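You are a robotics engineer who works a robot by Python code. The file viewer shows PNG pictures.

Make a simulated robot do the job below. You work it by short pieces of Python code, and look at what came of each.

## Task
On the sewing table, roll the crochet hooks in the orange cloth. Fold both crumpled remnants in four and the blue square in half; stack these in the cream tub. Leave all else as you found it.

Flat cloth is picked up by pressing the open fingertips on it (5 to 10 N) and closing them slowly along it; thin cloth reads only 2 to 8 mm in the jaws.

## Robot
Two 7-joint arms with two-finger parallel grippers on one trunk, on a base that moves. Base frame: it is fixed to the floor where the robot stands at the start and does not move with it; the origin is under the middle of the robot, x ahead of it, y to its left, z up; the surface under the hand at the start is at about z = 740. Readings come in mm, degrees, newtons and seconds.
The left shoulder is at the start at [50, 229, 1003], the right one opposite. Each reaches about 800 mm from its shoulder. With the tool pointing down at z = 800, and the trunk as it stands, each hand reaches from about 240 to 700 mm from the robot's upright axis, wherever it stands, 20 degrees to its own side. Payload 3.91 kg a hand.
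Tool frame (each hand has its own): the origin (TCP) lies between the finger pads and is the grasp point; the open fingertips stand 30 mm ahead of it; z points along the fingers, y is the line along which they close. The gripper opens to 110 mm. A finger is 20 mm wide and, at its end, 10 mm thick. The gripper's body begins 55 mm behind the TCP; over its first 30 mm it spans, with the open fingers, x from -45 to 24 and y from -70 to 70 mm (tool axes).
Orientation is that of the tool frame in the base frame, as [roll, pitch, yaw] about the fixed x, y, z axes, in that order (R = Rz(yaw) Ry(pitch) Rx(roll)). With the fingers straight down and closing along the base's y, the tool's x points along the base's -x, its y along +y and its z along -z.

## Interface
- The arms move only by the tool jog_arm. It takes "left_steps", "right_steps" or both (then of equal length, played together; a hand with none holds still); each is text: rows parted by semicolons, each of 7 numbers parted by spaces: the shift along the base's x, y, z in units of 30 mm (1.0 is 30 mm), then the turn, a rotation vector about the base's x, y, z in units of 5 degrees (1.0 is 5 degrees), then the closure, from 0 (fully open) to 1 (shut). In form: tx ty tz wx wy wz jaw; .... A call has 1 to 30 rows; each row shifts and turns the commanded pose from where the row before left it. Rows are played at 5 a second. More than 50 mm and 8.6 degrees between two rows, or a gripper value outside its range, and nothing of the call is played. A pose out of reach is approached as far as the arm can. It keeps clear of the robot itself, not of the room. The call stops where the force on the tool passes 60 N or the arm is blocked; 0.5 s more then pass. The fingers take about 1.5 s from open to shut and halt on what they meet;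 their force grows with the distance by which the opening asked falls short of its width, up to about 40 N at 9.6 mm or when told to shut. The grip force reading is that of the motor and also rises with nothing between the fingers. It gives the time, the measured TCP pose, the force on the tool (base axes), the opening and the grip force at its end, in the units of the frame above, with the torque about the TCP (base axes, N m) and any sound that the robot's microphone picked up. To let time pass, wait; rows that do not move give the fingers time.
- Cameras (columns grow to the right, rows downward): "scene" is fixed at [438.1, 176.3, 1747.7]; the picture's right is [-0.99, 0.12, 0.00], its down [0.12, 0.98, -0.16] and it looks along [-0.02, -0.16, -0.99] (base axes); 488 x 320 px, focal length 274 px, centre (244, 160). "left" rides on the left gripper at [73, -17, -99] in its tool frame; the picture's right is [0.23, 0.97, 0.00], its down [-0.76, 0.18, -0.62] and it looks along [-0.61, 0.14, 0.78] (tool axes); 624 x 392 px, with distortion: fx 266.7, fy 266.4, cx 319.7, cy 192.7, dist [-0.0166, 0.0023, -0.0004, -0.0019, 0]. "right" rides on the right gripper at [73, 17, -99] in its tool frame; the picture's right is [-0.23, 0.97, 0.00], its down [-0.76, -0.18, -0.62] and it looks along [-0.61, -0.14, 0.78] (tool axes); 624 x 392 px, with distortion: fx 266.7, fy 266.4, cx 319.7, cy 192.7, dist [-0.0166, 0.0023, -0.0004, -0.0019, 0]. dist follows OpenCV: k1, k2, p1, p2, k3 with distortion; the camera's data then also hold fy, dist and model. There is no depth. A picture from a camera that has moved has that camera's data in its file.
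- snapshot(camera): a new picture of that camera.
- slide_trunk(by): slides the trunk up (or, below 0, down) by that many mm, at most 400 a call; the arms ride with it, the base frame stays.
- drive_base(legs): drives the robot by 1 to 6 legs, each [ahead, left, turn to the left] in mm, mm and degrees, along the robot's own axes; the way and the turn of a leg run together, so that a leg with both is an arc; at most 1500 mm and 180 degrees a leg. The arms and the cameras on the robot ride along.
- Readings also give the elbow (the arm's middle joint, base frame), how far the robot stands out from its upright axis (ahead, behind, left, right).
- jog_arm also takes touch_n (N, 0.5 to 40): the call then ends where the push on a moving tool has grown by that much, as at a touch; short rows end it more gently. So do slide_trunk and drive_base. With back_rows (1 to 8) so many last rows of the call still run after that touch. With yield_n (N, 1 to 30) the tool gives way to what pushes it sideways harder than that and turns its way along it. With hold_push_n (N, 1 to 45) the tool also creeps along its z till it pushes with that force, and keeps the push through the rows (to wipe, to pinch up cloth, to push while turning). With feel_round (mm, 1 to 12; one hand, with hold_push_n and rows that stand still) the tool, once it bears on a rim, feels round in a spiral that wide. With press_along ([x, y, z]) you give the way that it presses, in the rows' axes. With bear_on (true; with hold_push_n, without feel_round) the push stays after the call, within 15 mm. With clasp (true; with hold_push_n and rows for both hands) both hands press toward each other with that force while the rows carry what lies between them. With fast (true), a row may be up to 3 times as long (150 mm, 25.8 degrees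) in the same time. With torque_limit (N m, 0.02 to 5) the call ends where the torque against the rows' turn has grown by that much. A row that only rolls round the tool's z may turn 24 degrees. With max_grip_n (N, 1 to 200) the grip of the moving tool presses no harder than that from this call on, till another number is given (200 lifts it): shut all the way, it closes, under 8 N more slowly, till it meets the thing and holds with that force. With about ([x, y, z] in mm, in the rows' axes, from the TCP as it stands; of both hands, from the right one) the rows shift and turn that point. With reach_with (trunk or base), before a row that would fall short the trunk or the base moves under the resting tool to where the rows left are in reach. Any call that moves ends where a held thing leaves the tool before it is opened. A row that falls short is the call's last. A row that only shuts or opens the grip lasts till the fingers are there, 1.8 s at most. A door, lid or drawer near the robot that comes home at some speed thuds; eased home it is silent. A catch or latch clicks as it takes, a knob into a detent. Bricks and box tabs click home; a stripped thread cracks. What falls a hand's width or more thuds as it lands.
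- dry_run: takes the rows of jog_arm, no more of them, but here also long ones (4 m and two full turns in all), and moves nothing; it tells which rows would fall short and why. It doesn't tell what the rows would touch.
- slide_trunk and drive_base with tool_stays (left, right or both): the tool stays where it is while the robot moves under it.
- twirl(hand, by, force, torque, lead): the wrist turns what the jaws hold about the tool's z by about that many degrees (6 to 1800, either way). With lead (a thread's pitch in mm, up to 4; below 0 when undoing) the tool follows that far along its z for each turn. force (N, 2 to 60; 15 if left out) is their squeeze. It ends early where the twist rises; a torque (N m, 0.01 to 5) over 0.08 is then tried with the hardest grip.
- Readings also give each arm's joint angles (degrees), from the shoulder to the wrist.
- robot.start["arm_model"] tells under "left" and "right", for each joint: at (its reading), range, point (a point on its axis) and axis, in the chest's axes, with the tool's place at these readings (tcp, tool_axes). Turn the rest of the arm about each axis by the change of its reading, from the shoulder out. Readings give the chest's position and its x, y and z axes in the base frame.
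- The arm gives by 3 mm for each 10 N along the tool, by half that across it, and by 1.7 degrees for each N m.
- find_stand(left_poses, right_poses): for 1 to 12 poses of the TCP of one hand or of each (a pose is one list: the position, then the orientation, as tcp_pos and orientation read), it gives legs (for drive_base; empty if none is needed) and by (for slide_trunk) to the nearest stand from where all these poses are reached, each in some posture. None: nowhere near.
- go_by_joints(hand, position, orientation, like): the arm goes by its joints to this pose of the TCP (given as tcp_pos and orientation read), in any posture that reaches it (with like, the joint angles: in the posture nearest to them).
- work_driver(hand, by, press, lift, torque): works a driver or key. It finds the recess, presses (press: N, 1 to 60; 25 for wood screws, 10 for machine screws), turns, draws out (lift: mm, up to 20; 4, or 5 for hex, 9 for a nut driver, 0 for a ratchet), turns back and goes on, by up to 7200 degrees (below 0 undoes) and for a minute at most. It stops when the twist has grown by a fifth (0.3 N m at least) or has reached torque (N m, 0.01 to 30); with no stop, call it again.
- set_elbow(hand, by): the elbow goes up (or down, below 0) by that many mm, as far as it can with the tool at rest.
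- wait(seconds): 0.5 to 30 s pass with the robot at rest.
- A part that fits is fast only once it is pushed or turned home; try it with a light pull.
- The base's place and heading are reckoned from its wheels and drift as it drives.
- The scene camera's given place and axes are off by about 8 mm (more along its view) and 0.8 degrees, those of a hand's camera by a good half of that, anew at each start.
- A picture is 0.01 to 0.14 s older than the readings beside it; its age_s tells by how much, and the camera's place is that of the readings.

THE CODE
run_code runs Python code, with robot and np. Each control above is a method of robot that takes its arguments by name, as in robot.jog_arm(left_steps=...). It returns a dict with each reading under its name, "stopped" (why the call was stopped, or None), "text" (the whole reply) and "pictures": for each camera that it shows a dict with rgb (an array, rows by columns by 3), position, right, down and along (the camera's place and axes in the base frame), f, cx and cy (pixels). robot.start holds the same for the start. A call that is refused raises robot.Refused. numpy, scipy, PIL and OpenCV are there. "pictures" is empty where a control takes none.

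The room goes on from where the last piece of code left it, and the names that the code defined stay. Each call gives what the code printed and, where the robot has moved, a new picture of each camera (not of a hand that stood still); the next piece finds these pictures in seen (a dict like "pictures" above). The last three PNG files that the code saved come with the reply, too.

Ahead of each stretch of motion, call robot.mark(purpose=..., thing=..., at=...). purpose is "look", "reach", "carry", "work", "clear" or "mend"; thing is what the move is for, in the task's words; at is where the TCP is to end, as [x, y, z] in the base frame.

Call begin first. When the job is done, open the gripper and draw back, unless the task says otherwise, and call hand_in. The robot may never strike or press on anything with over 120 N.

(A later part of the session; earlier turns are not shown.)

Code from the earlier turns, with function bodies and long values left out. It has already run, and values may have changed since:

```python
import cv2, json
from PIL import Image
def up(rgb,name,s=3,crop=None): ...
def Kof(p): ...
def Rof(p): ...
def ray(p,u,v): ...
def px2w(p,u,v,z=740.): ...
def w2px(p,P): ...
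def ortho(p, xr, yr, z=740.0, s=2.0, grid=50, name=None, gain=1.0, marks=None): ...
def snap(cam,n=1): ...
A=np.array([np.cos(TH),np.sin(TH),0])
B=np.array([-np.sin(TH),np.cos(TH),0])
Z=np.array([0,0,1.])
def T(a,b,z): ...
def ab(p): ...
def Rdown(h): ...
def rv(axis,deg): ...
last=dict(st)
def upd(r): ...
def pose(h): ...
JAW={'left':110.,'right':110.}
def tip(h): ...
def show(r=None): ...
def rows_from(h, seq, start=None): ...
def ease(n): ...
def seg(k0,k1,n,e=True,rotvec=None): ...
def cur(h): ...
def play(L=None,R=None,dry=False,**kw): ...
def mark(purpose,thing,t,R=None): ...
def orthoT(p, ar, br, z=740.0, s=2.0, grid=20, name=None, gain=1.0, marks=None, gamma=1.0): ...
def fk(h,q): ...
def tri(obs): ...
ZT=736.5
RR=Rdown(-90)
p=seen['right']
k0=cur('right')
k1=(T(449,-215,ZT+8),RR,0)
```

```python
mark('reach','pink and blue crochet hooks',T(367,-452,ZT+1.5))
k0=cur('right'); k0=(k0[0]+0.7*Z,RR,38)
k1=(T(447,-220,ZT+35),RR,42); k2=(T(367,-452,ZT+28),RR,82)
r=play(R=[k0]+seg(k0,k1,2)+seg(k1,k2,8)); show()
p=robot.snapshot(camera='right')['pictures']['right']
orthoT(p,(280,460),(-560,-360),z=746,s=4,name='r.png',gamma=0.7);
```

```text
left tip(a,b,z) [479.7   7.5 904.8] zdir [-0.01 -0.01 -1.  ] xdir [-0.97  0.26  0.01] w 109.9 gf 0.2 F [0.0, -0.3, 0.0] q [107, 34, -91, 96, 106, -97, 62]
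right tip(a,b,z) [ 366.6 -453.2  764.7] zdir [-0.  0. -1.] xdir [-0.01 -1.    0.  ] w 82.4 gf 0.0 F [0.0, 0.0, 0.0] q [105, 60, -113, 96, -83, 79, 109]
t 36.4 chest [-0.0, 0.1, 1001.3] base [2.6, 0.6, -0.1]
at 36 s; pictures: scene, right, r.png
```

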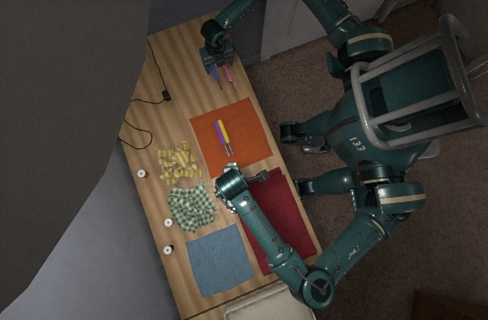

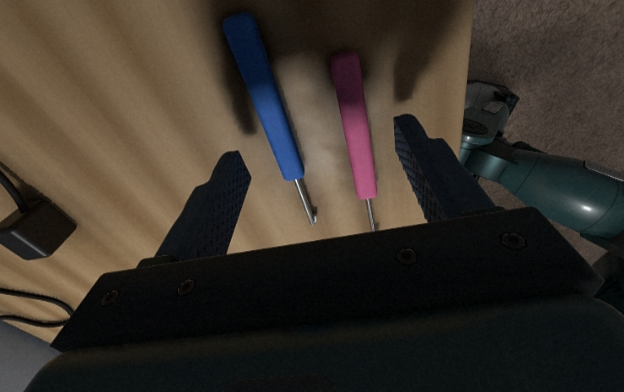

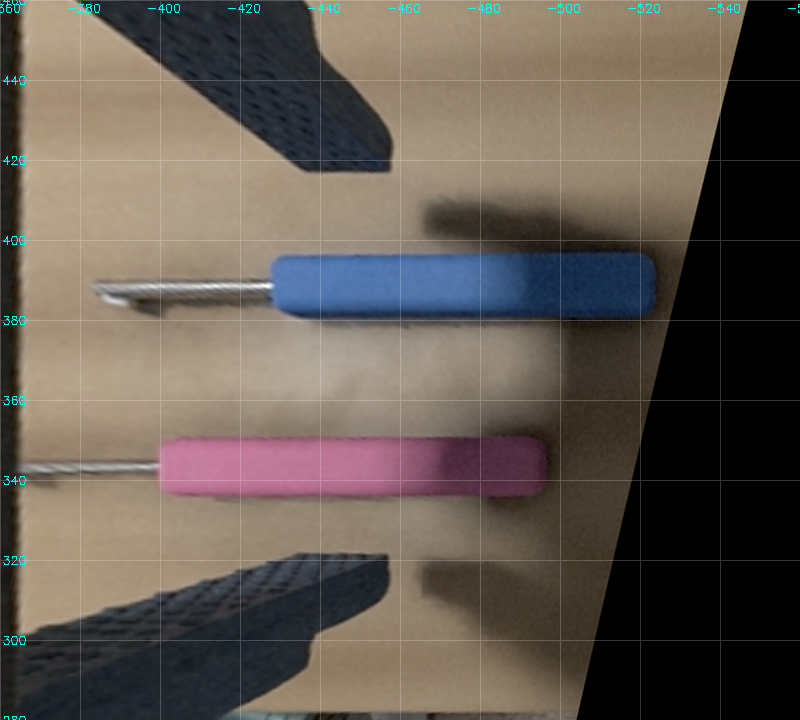

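```python
k0=cur('right'); k1=(T(366,-455,ZT+1.3),RR,78)
r=play(R=seg(k0,k1,4)); show()
p=robot.snapshot(camera='right')['pictures']['right']; up(p['rgb'],'u.png',1)
hsv=cv2.cvtColor(p['rgb'],cv2.COLOR_RGB2HSV)
ok=(hsv[60:200,200:300,0]>100)&(hsv[60:200,200:300,0]<118)&(hsv[60:200,200:300,1]>150)&(hsv[60:200,200:300,2]>70)
print(ok.sum())
```

```text
left tip(a,b,z) [479.7   7.3 904.8] zdir [-0.01 -0.01 -1.  ] xdir [-0.96  0.26  0.01] w 109.9 gf 0.1 F [0.1, -0.3, -0.1] q [107, 34, -91, 96, 106, -97, 62]
right tip(a,b,z) [ 366.1 -455.   736.7] zdir [-0. -0. -1.] xdir [ 0. -1.  0.] w 79.2 gf 0.0 F [0.2, 0.3, -0.2] q [102, 60, -114, 95, -85, 76, 108]
t 37.5 chest [0.1, 0.0, 1001.3] base [2.6, 0.6, -0.1]
1518
at 38 s; pictures: scene, right, u.png
```

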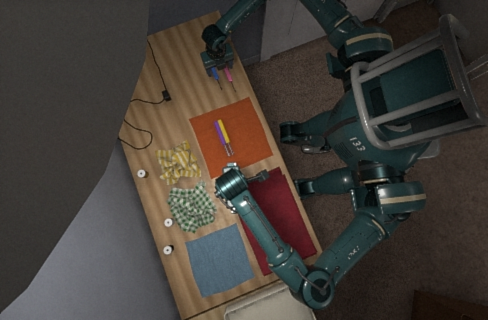

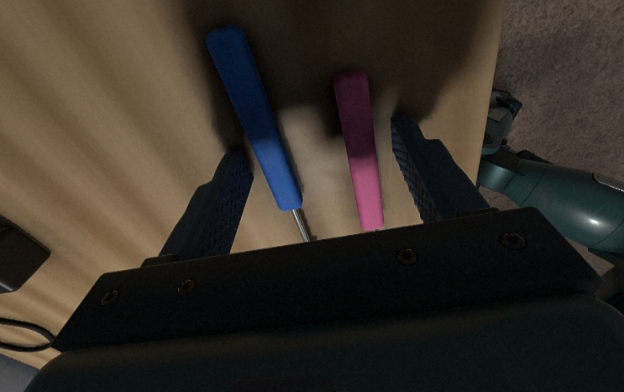

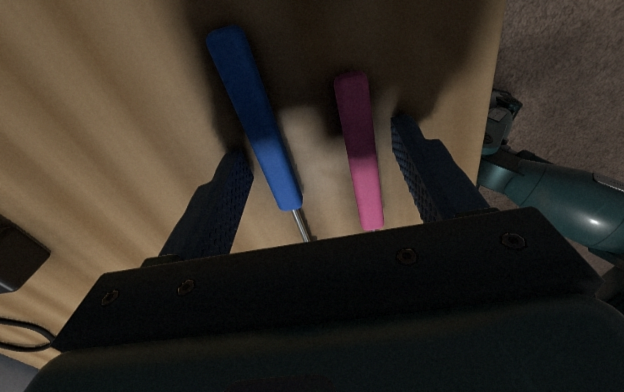

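```python
k0=cur('right'); k0=(k0[0]+0.5*Z,RR,k0[2])
r=play(R=seg(k0,(k0[0],RR,33),7,e=False)+[(k0[0],RR,0)],max_grip_n=15); show()
if 26<last['right_gripper_width']<33:
    mark('carry','pink and blue hooks onto the first pair',T(449,-214,ZT+14))
    k0=cur('right'); k1=(T(370,-445,ZT+32),RR,0); k2=(T(449,-214,ZT+34),RR,0)
    r=play(R=seg(k0,k1,2)+seg(k1,k2,9)); show()
```

```text
left tip(a,b,z) [479.7   7.5 904.8] zdir [-0.01 -0.01 -1.  ] xdir [-0.96  0.26  0.01] w 109.9 gf 0.0 F [0.1, -0.2, 0.0] q [107, 34, -91, 96, 106, -97, 62]
right tip(a,b,z) [ 366.3 -455.1  737.9] zdir [-0.  0. -1.] xdir [-0. -1.  0.] w 29.3 gf 12.7 F [0.6, 0.1, -0.1] q [102, 60, -114, 95, -85, 76, 109]
t 46.2 chest [-0.0, 0.1, 1001.3] base [2.6, 0.6, -0.1]
left tip(a,b,z) [479.7   7.4 904.7] zdir [-0.01 -0.01 -1.  ] xdir [-0.96  0.26  0.01] w 109.9 gf 0.1 F [0.3, -0.2, -0.1] q [107, 34, -91, 96, 105, -97, 62]
right tip(a,b,z) [ 448.7 -213.   770.3] zdir [-0. -0. -1.] xdir [-0. -1.  0.] w 29.3 gf 11.9 F [0.2, 0.1, 0.0] q [102, 24, -108, 89, -79, 77, 137]
t 49.1 chest [-0.1, 0.1, 1002.2] base [2.6, 0.6, -0.1]
at 49 s; pictures: scene, right
```

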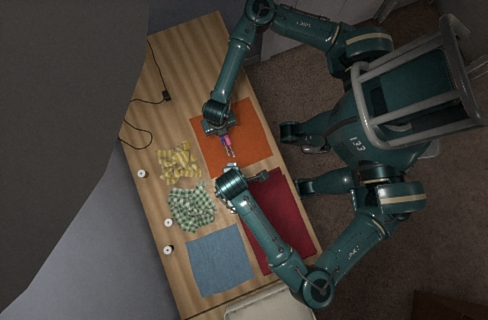

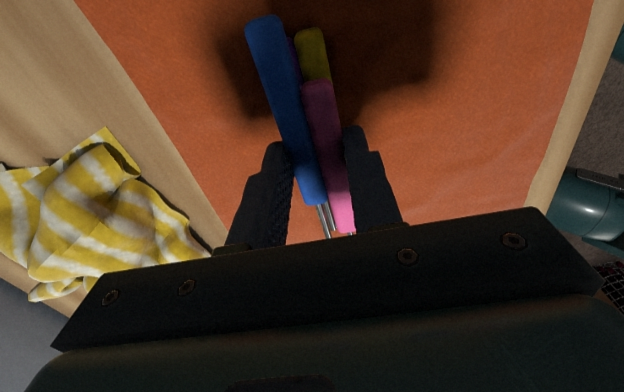

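```python
k0=cur('right')
r=play(R=seg(k0,(T(449,-214,ZT+5),RR,0),10,e=False),touch_n=2); show()
```

```text
STOPPED: stopped in row 9 (right hand): the force on the tool changed by as much as was asked; the commanded pose now lies on the row's line, as far along as the tool got
left tip(a,b,z) [479.6   7.5 904.7] zdir [-0.01 -0.01 -1.  ] xdir [-0.96  0.26  0.01] w 109.9 gf 0.0 F [0.3, -0.3, 0.0] q [107, 34, -91, 96, 105, -97, 62]
right tip(a,b,z) [ 449.7 -213.8  750.5] zdir [-0.  0. -1.] xdir [-0. -1.  0.] w 29.3 gf 12.0 F [0.2, 0.6, 0.3] q [100, 24, -109, 89, -81, 75, 137]
t 53.5 chest [-0.1, 0.1, 1002.2] base [2.6, 0.6, -0.1]
at 54 s; pictures: scene, right
```

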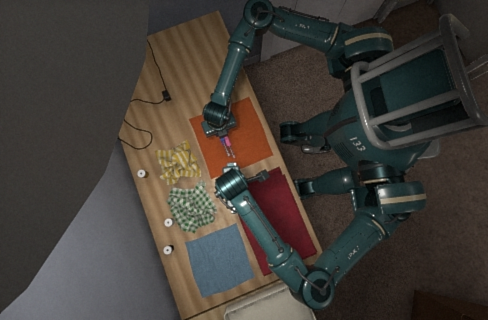

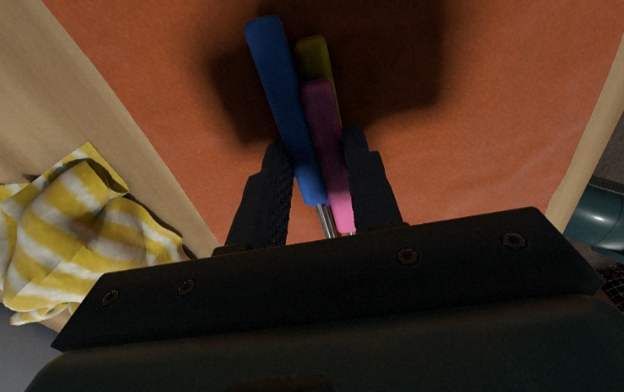

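```python
RL=Rdown(90)
mark('reach','far edge of the orange cloth',T(528,-268,ZT))
k0=cur('right'); k0=(k0[0],RR,38)
k1=(T(450,-215,ZT+42),RR,38); k2=(T(500,-255,ZT+46),RR,32); k3=(T(528,-268,ZT+22),RR,30)
R=[k0]+seg(k0,k1,3)+seg(k1,k2,4)+seg(k2,k3,4)
l0=cur('left'); l1=(T(528,-124,ZT+22),RL,30)
s1=seg(l0,l1,12); s2=seg(l0,l1,12,e=False)
L=[(a[0],b[1],b[2]) for a,b in zip(s1,s2)]
r=play(L=L,R=R); show()
```

```text
left tip(a,b,z) [ 528.  -123.7  758.9] zdir [-0.  0. -1.] xdir [0. 1. 0.] w 29.9 gf 0.1 F [0.2, 0.1, 0.1] q [90, 9, -94, 65, 92, -86, -19]
right tip(a,b,z) [ 527.2 -268.   758.7] zdir [ 0.01 -0.01 -1.  ] xdir [ 0.   -1.    0.01] w 29.9 gf 0.0 F [0.1, 0.0, 0.2] q [96, 18, -107, 64, -78, 79, 118]
t 57.1 chest [-0.2, 0.1, 1001.8] base [2.6, 0.6, -0.1]
at 57 s; pictures: scene, right, left
```

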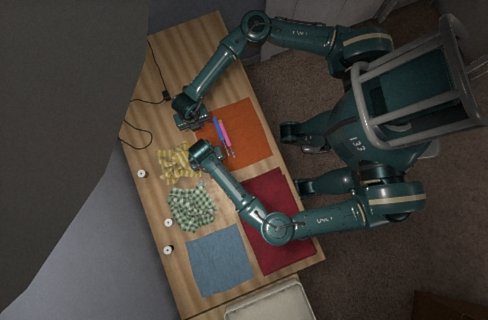

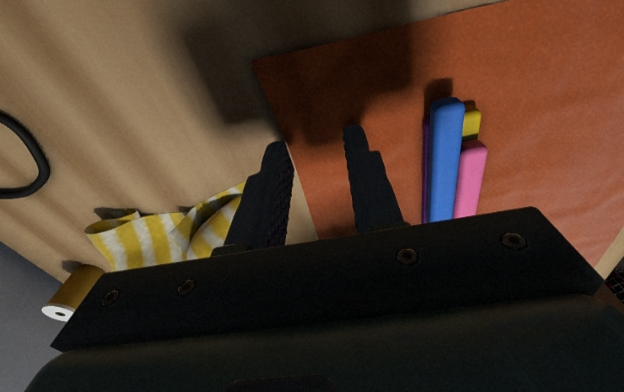

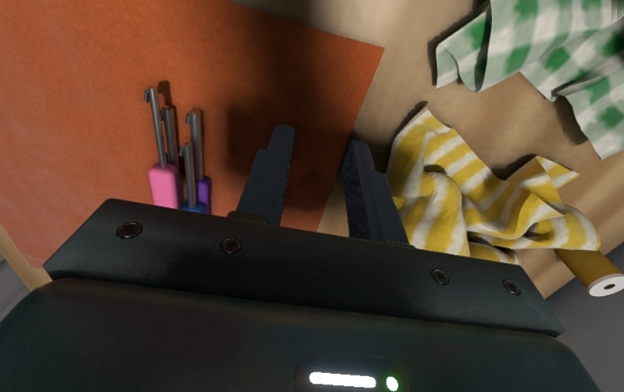

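```python
pl,pr=seen['left'],seen['right']; L4,R4=pl,pr
def corners(h):
    p,R=pose(h); w=last[h+'_gripper_width']
    return [ab(p+R.apply([x,y,30])) for x in(-10,10) for y in(-w/2,w/2)]
a=orthoT(pl,(460,600),(-180,-40),z=758.9,s=4,gamma=0.7,marks=corners('left'))
b=orthoT(pr,(460,600),(-350,-210),z=758.7,s=4,gamma=0.7,marks=corners('right'))
Image.fromarray(np.hstack([a,b])).save('f.png')
a=orthoT(pl,(420,740),(-240,-20),z=737.5,s=3,gamma=0.8)
b=orthoT(pr,(420,740),(-370,-150),z=737.5,s=3,gamma=0.7)
Image.fromarray(np.hstack([a,b])).save('g.png')
```

```text
at 57 s; pictures: f.png, g.png
```

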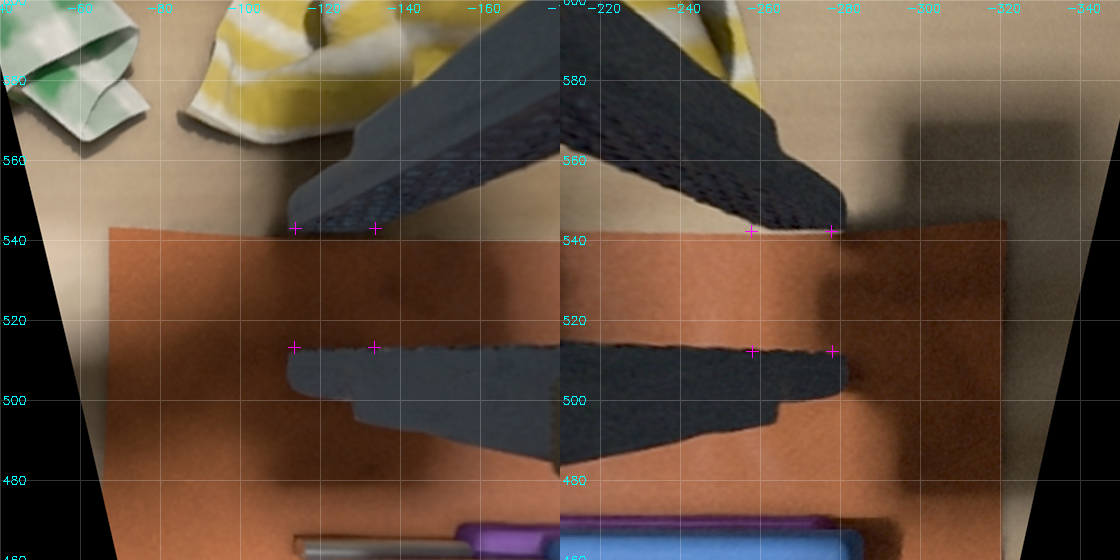

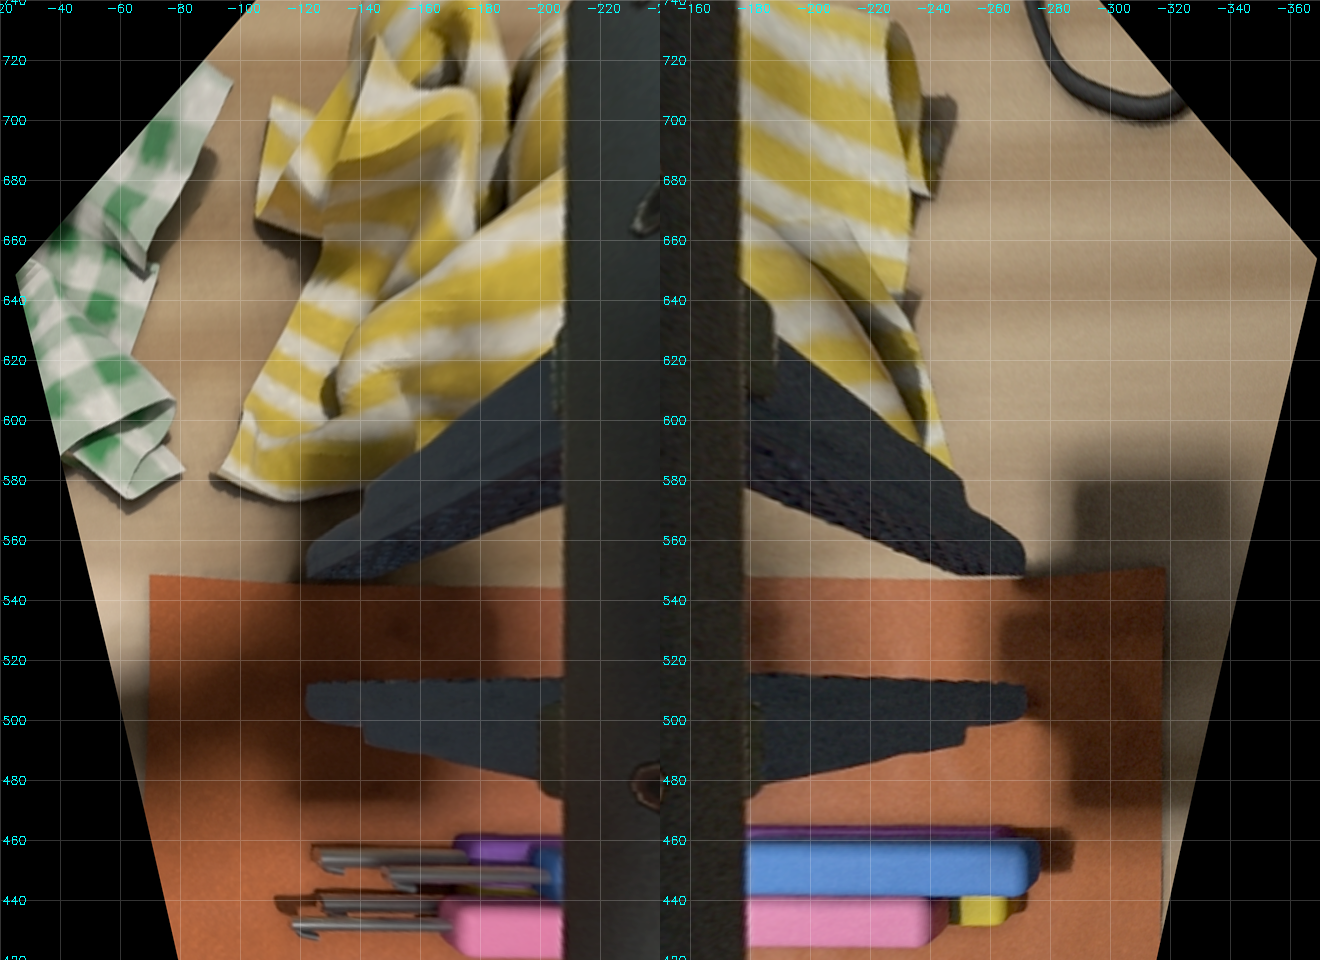

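```python
L=seg(cur('left'),(T(526,-124,ZT+5),RL,30),3); R=seg(cur('right'),(T(527,-268,ZT+4),RR,30),3)
r=play(L=L,R=R,max_grip_n=25)
l0=cur('left');r0=cur('right')
r=play(L=[l0]*5,R=[r0]*5,hold_push_n=6); show(); print(r['text'][:400])
```

```text
left tip(a,b,z) [ 525.8 -124.   738.6] zdir [-0. -0. -1.] xdir [ 0.  1. -0.] w 29.9 gf 0.1 F [0.0, 0.5, 6.3] q [88, 9, -96, 65, 91, -84, -18]
right tip(a,b,z) [ 527.4 -268.2  737.3] zdir [ 0.    0.01 -1.  ] xdir [ 0.   -1.   -0.01] w 29.9 gf 0.1 F [0.0, 0.3, 5.1] q [94, 18, -108, 62, -79, 77, 117]
t 59.5 chest [-0.8, 0.1, 1005.6] base [2.6, 0.6, -0.1]
time_s: 59.5
left_tcp_pos: [539.9, 19.3, 768.6]
left_orientation: [-179.9, 0.2, 105.3]
left_wrist_force: [0.0, 0.5, 6.3]
left_mean force: [0.09, 0.24, 3.96]
left_moment: [0.02, 0.1, -0.02]
left_gripper_width: 29.9
left_grasp_force: 0.1
left_joint angles: [87.7, 8.9, -95.6, 65.1, 90.6, -83.5, -18.4]
left_elbow: [359.0, 257.0, 991.0]
right_tcp_pos: [579.4, -119.7, 767.3]
right_orientation: [-179.8,
at 60 s; pictures: scene, right, left
```

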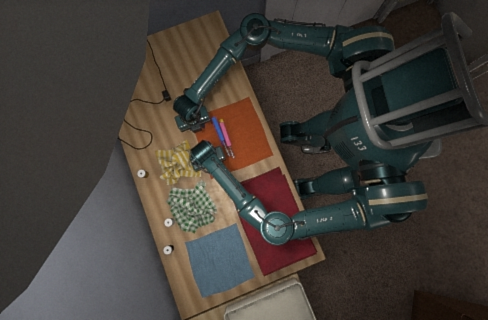

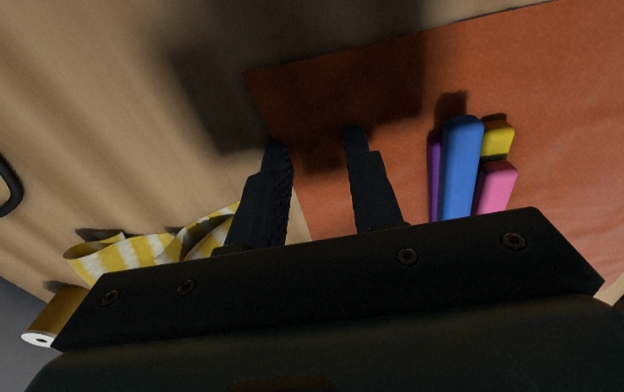

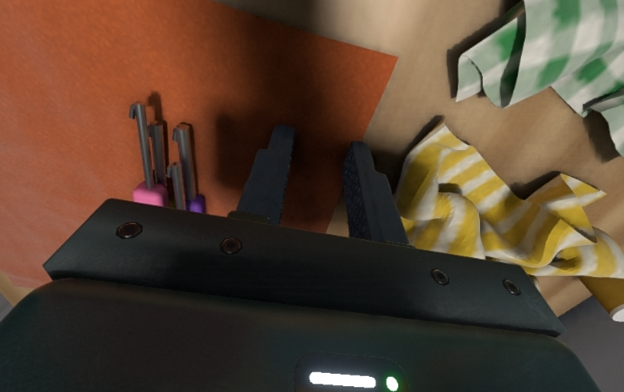

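```python
def still(h,ws):
    return '; '.join('0 0 0 0 0 0 %.4f'%np.clip(1-w/110.,0,1) for w in ws)
ws=[26,22,18,14,10,5,0,0]
r=upd(robot.jog_arm(left_steps=still('left',ws),right_steps=still('right',ws),hold_push_n=6)); JAW['left']=JAW['right']=0
show(r)
```

```text
left tip(a,b,z) [ 525.7 -124.7  738.5] zdir [ 0.   -0.01 -1.  ] xdir [-0.    1.   -0.01] w 1.7 gf 24.5 F [0.4, 0.4, 5.3] q [88, 9, -95, 66, 90, -84, -18]
right tip(a,b,z) [ 527.6 -267.9  737.3] zdir [ 0.  0. -1.] xdir [-0. -1. -0.] w 1.7 gf 24.0 F [-0.4, 0.4, 4.6] q [94, 18, -108, 62, -79, 77, 117]
t 68.3 chest [-0.7, 0.1, 1005.5] base [2.6, 0.6, -0.1]
at 68 s; pictures: scene, right, left
```

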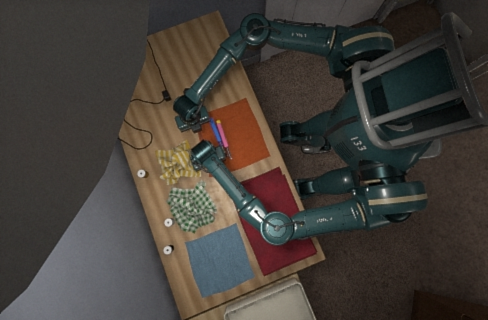

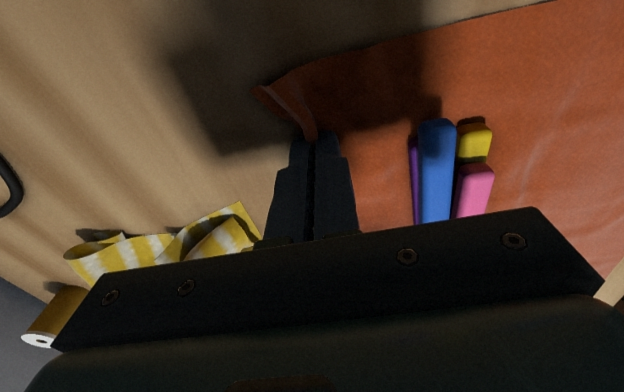

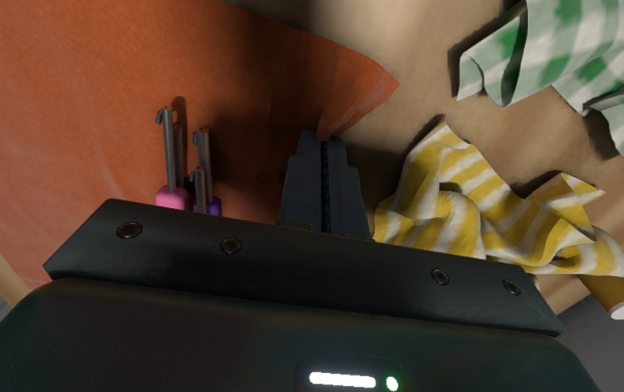

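```python
pl,pr=seen['left'],seen['right']
a=orthoT(pl,(400,600),(-200,-40),z=750,s=4,gamma=0.8)
b=orthoT(pr,(400,600),(-350,-190),z=763,s=4,gamma=0.7)
Image.fromarray(np.hstack([a,b])).save('g.png')
a=cv2.resize(pl['rgb'][20:200,240:420],None,fx=4,fy=4,interpolation=cv2.INTER_CUBIC);b=cv2.resize(pr['rgb'][20:200,220:400],None,fx=4,fy=4,interpolation=cv2.INTER_CUBIC)
Image.fromarray((255*(np.hstack([a,b])/255.)**0.6).astype(np.uint8)).save('u.png')
```

```text
at 68 s; pictures: g.png, u.png
```

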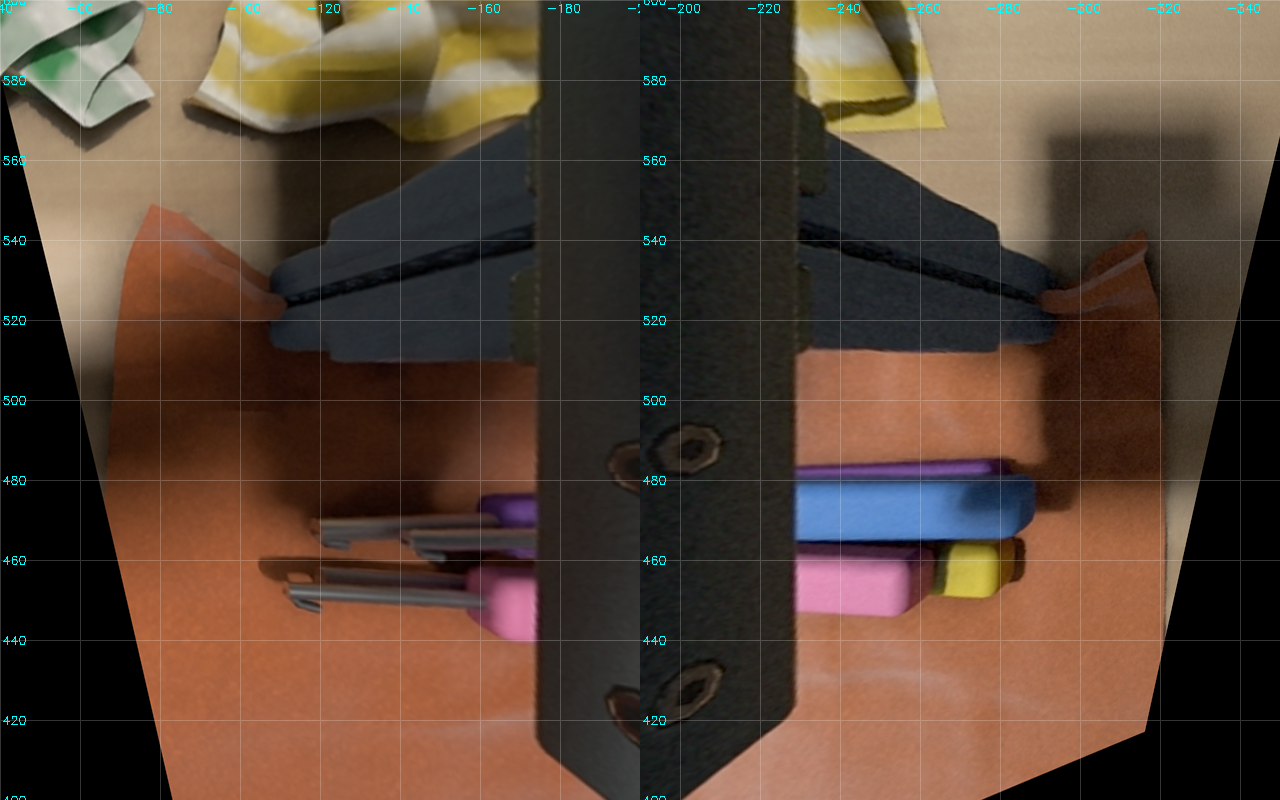

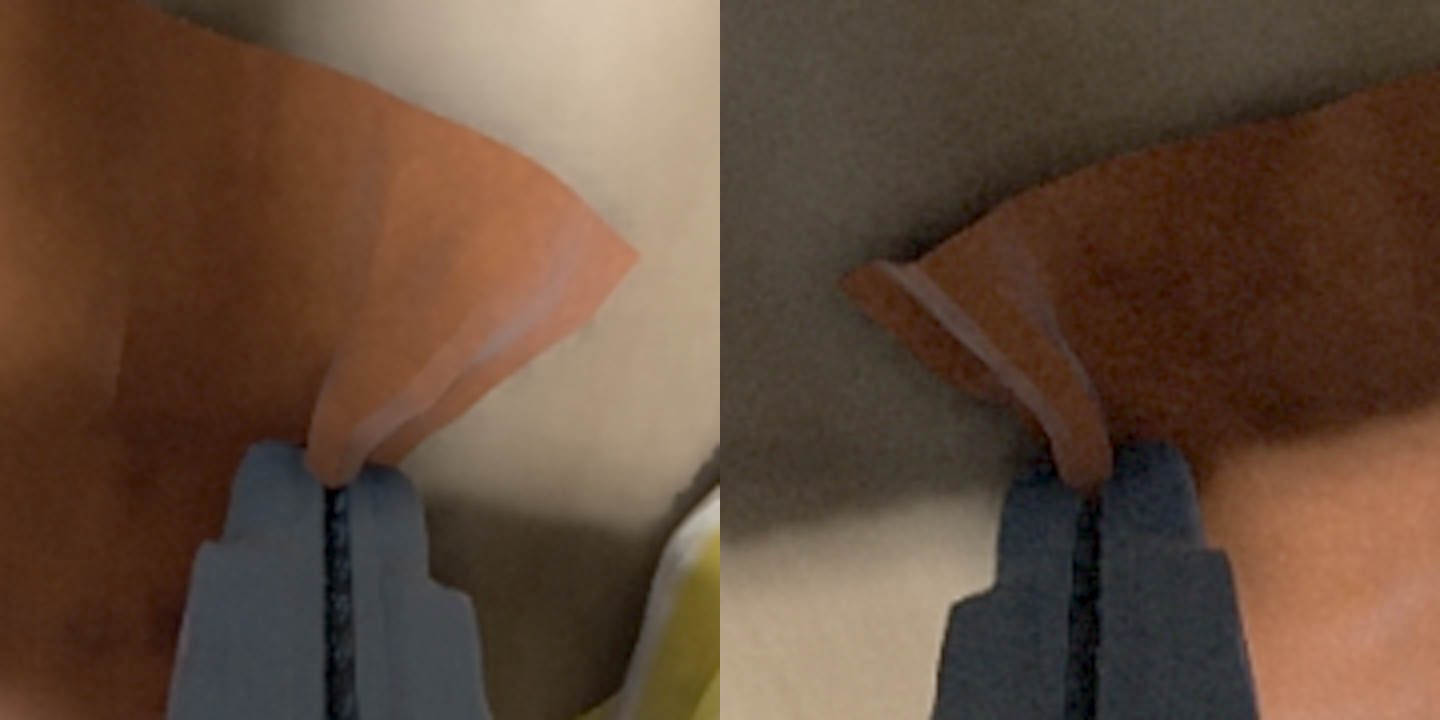

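```python
def tilt(R0,deg): return rv(B,-deg)*R0     # fingertips point outward (+a) by deg
mark('work','fold the orange cloth over the hooks',T(460,-268,772))
path=[(524,746,3),(519,758,8),(511,769,14),(501,777,21),(490,782,28),(479,783,35),(469,780,41),(463,776,46),(460,773,48)]
L=[(T(a,-124.5,z+1),tilt(RL,t),0) for a,z,t in path]; R=[(T(a+1,-268,z),tilt(RR,t),0) for a,z,t in path]
play(L=L,R=R,dry=True)
r=play(L=L,R=R); show()
```

```text
every row is in reach
left tip(a,b,z) [ 460.2 -124.8  771.4] zdir [ 0.74  0.   -0.67] xdir [0. 1. 0.] w 1.7 gf 24.2 F [0.2, -2.5, 0.7] q [98, 4, -112, 108, 51, -93, 35]
right tip(a,b,z) [ 460.4 -268.   770. ] zdir [ 0.74  0.01 -0.67] xdir [ 0.01 -1.   -0.  ] w 1.7 gf 24.1 F [0.2, 1.6, 0.2] q [90, 50, -107, 124, -148, 58, 170]
t 70.6 chest [0.1, 0.0, 999.3] base [2.6, 0.6, -0.1]
at 71 s; pictures: scene, right, left
```

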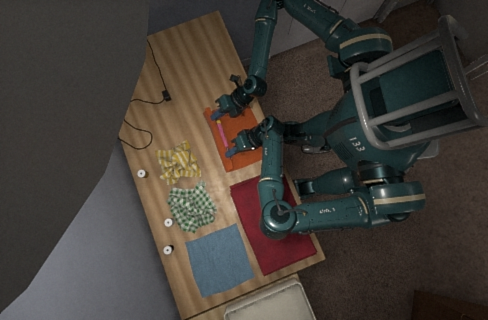

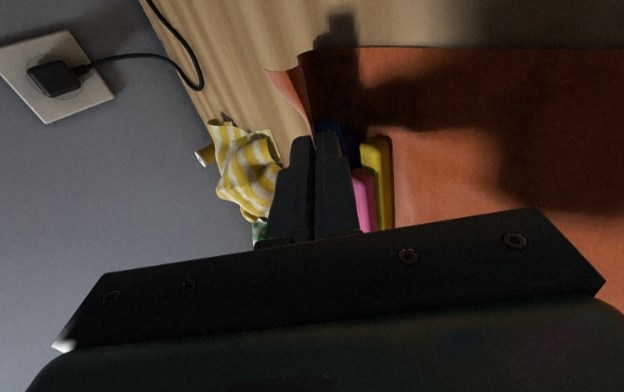

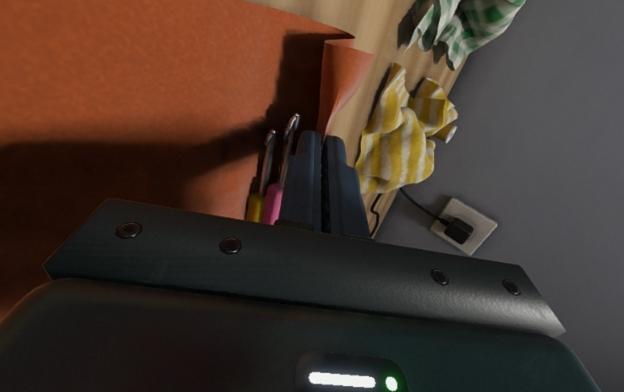

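```python
def zoom2(pl,pr,cl=(200,0,440,240),cr=(200,0,440,240),s=3,g=0.6,name='u.png'):
    a=cv2.resize(pl['rgb'][cl[1]:cl[3],cl[0]:cl[2]],None,fx=s,fy=s,interpolation=cv2.INTER_CUBIC);b=cv2.resize(pr['rgb'][cr[1]:cr[3],cr[0]:cr[2]],None,fx=s,fy=s,interpolation=cv2.INTER_CUBIC)
    Image.fromarray((255*(np.hstack([a,b])/255.)**g).astype(np.uint8)).save(name)
zoom2(seen['left'],seen['right'])
orthoT(snap('scene',4),(280,600),(-360,-40),z=755,s=3,name='s.png',gamma=0.7);
```

```text
at 71 s; pictures: u.png, s.png
```

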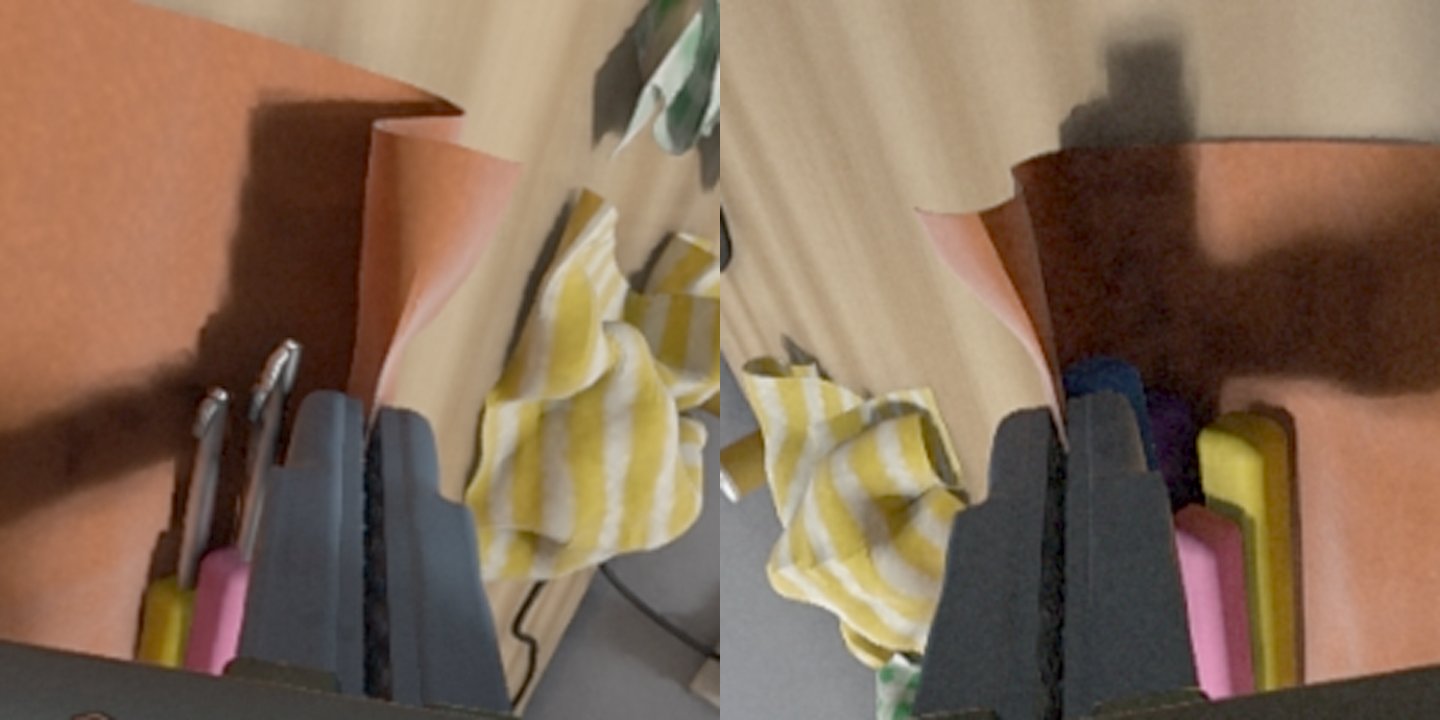

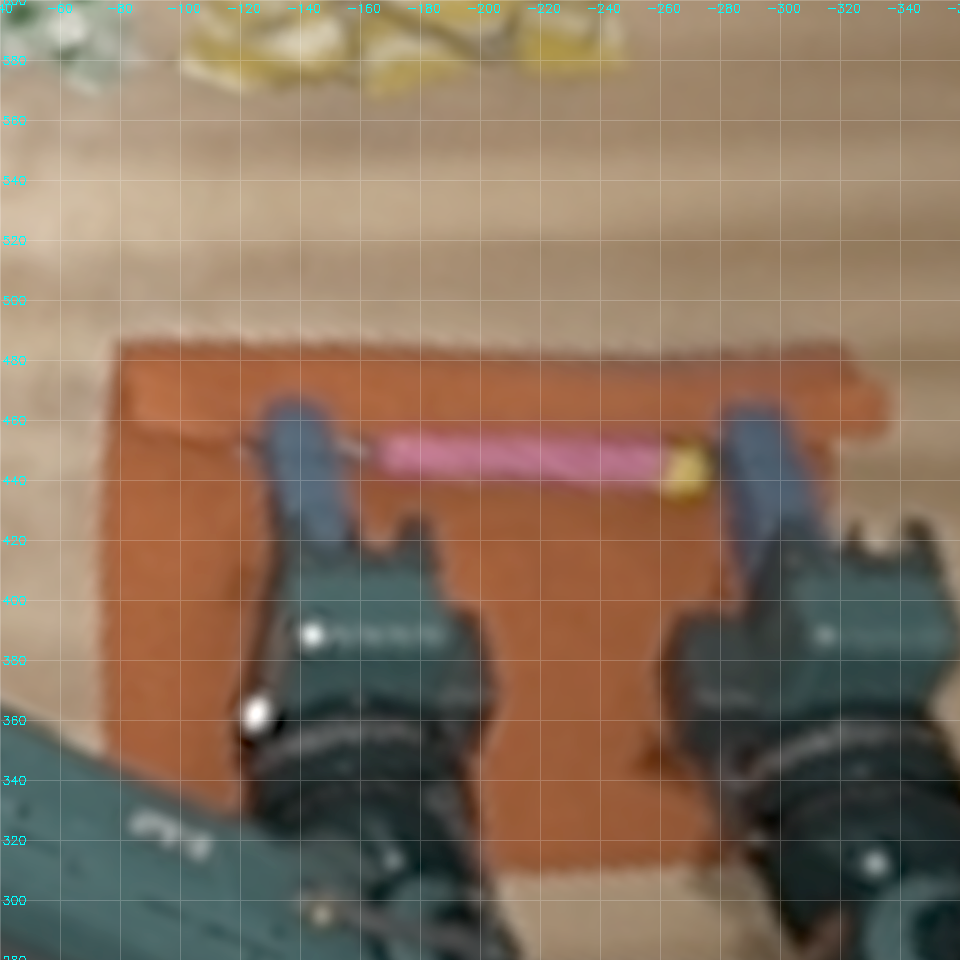

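```python
mark('clear','orange cloth flap',T(430,-380,830))
def rel(h,R0,b,dz):
    t,Rn,_=cur(h); Rn=tilt(R0,48); upv=A*np.cos(np.radians(48))+Z*np.sin(np.radians(48))
    k0=(t+upv*6+1*Z,tilt(R0,47),14); k1=(t+upv*11+1*Z-4*A,tilt(R0,45),26)
    k2=(k1[0]-18*A+3*Z,tilt(R0,39),26); k3=(k1[0]-38*A+12*Z,tilt(R0,32),28)
    return [k0,k1,k2,k3]
L=rel('left',RL,-124,1); R=rel('right',RR,-268,0)
L+=seg(L[-1],(T(440,-200,815),RL,64),8); R+=seg(R[-1],(T(430,-385,830),RR,40),8)
r=play(L=L,R=R); show()
orthoT(robot.snapshot(camera='left')['pictures']['left'],(280,540),(-320,-40),z=760,s=3,name='l.png',gamma=0.8);
```

```text
left tip(a,b,z) [ 439.8 -199.3  813.9] zdir [ 0.  0. -1.] xdir [0. 1. 0.] w 64.1 gf 0.1 F [0.3, -0.4, 0.3] q [93, -2, -88, 69, 92, -93, -4]
right tip(a,b,z) [ 430.9 -385.7  829.2] zdir [-0.   -0.01 -1.  ] xdir [-0.   -1.    0.01] w 40.3 gf 0.0 F [0.1, 0.3, -0.1] q [100, 46, -97, 87, -83, 91, 116]
t 73.4 chest [0.2, -0.1, 1002.6] base [2.6, 0.6, -0.1]
at 73 s; pictures: scene, right, left, l.png
```

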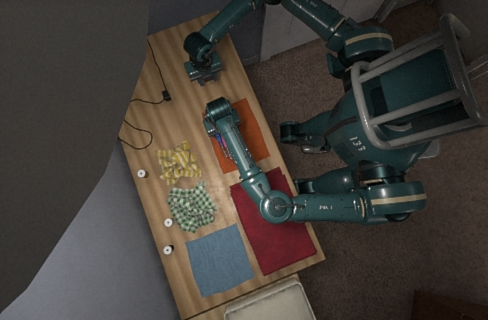

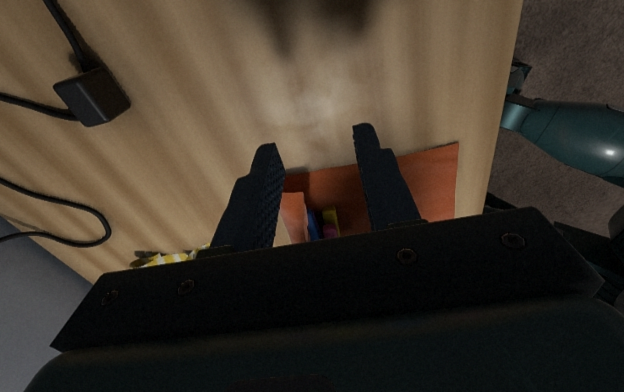

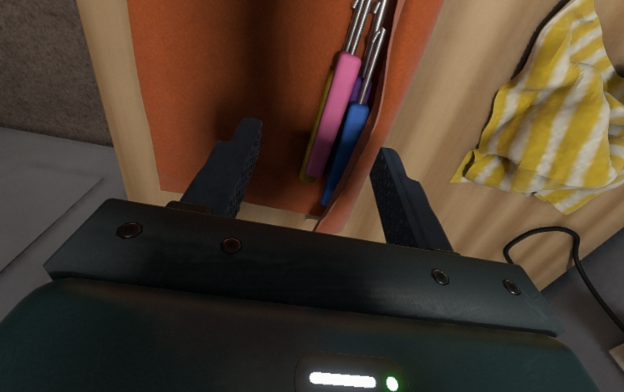

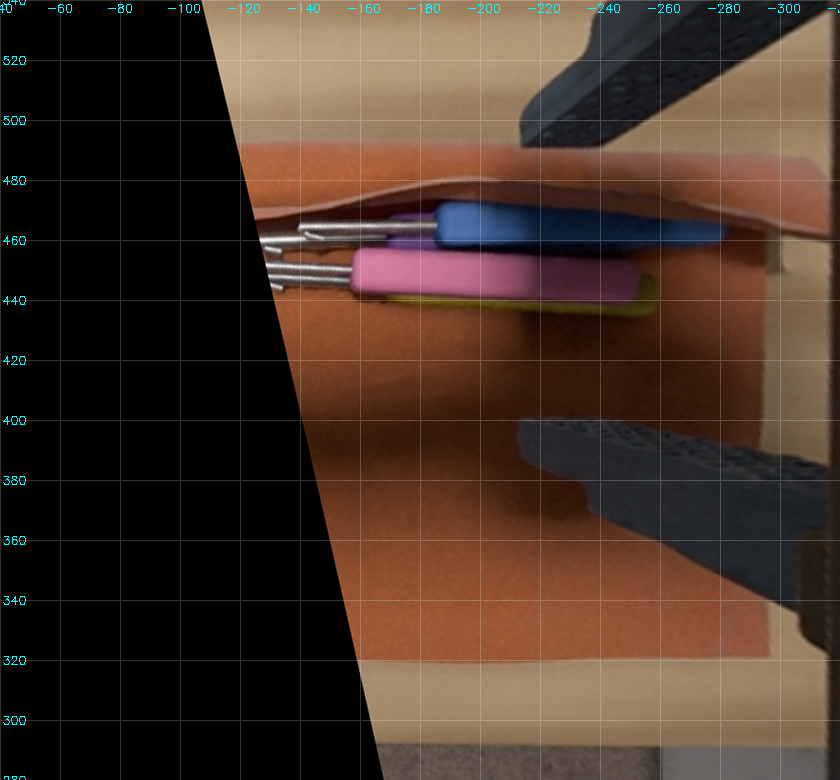

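```python
pl=snap('left',3); pr=snap('right',3)
zoom2(pl,pr,(270,0,480,250),(230,70,440,320),s=4)
ps=snap('scene',4)
orthoT(ps,(280,600),(-360,-40),z=750,s=3,name='s.png',gamma=0.7);
```

```text
at 73 s; pictures: u.png, s.png
```

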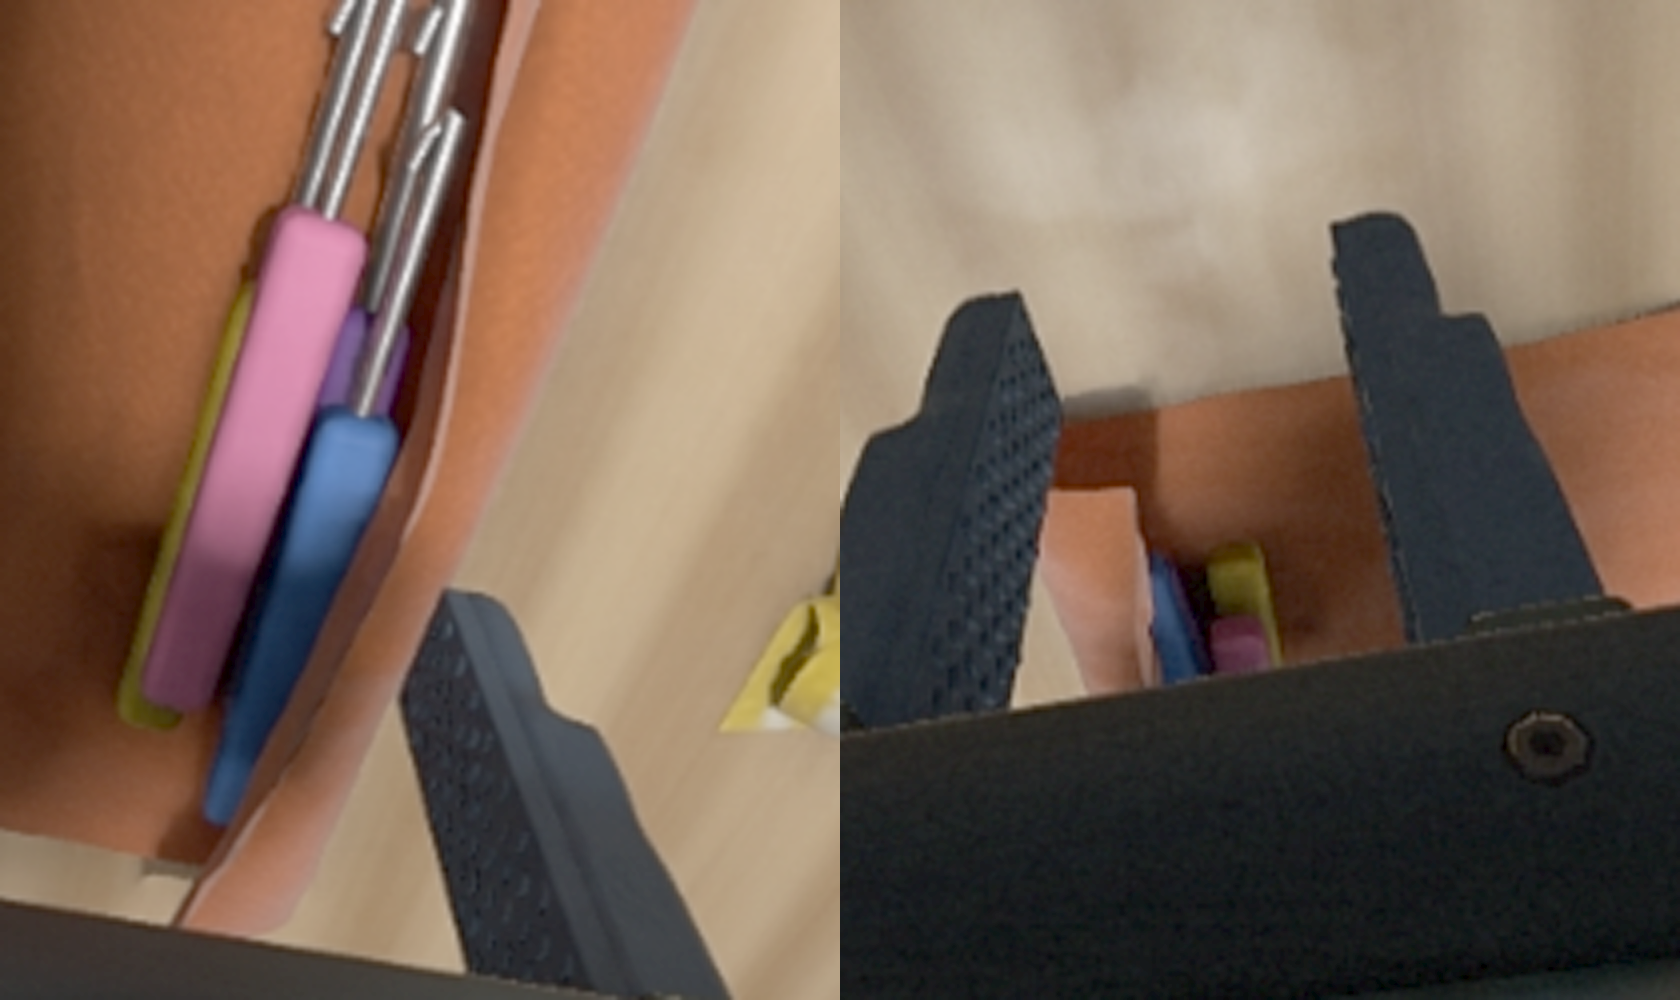

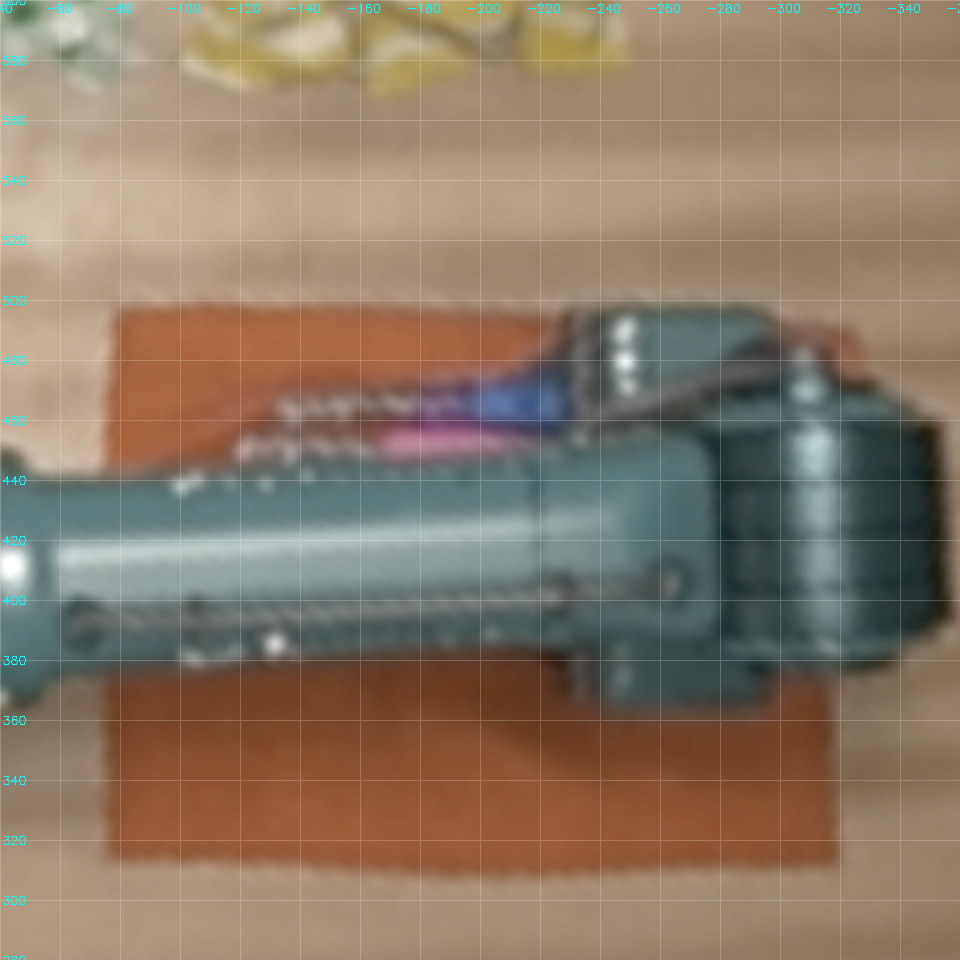

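```python
for uv in [(313.75,231),(320,221),(330,206)]:
    X,e=tri([(pr,303.75,192.5),(pl,)+uv]);print(ab(X),e)
for z in (750,760,770,780,790): print(z,ab(px2w(pr,303.75,192.5,z)).round(1),ab(px2w(pl,381,110,z)).round(1),ab(px2w(pl,397,5,z)).round(1), 'rear',ab(px2w(pl,397,120,z)).round(1))
g=(255*(ps['rgb']/255.)**0.7).astype(np.uint8); up(g,'s.png',10,(190,90,275,185))
```

```text
[ 461.09854573 -313.19721865  763.22336411] [0.7 0.7]
[ 464.54382721 -306.60719325  754.64472164] [0.6 0.6]
[ 470.18839628 -296.26453242  741.33776596] [2.9 2.9]
750 [ 465.1 -303.2  750. ] [ 484.1 -189.7  750. ] [ 470.2 -127.1  750. ] rear [ 498.8 -194.2  750. ]
760 [ 462.6 -310.7  760. ] [ 480.9 -186.4  760. ] [ 467.7 -127.2  760. ] rear [ 494.8 -190.7  760. ]
770 [ 460.1 -318.2  770. ] [ 477.7 -183.2  770. ] [ 465.3 -127.2  770. ] rear [ 490.9 -187.3  770. ]
780 [ 457.6 -325.6  780. ] [ 474.5 -180.   780. ] [ 462.8 -127.2  780. ] rear [ 486.9 -183.8  780. ]
790 [ 455.1 -333.1  790. ] [ 471.4 -176.8  790. ] [ 460.4 -127.3  790. ] rear [ 482.9 -180.3  790. ]
at 73 s; pictures: s.png
```

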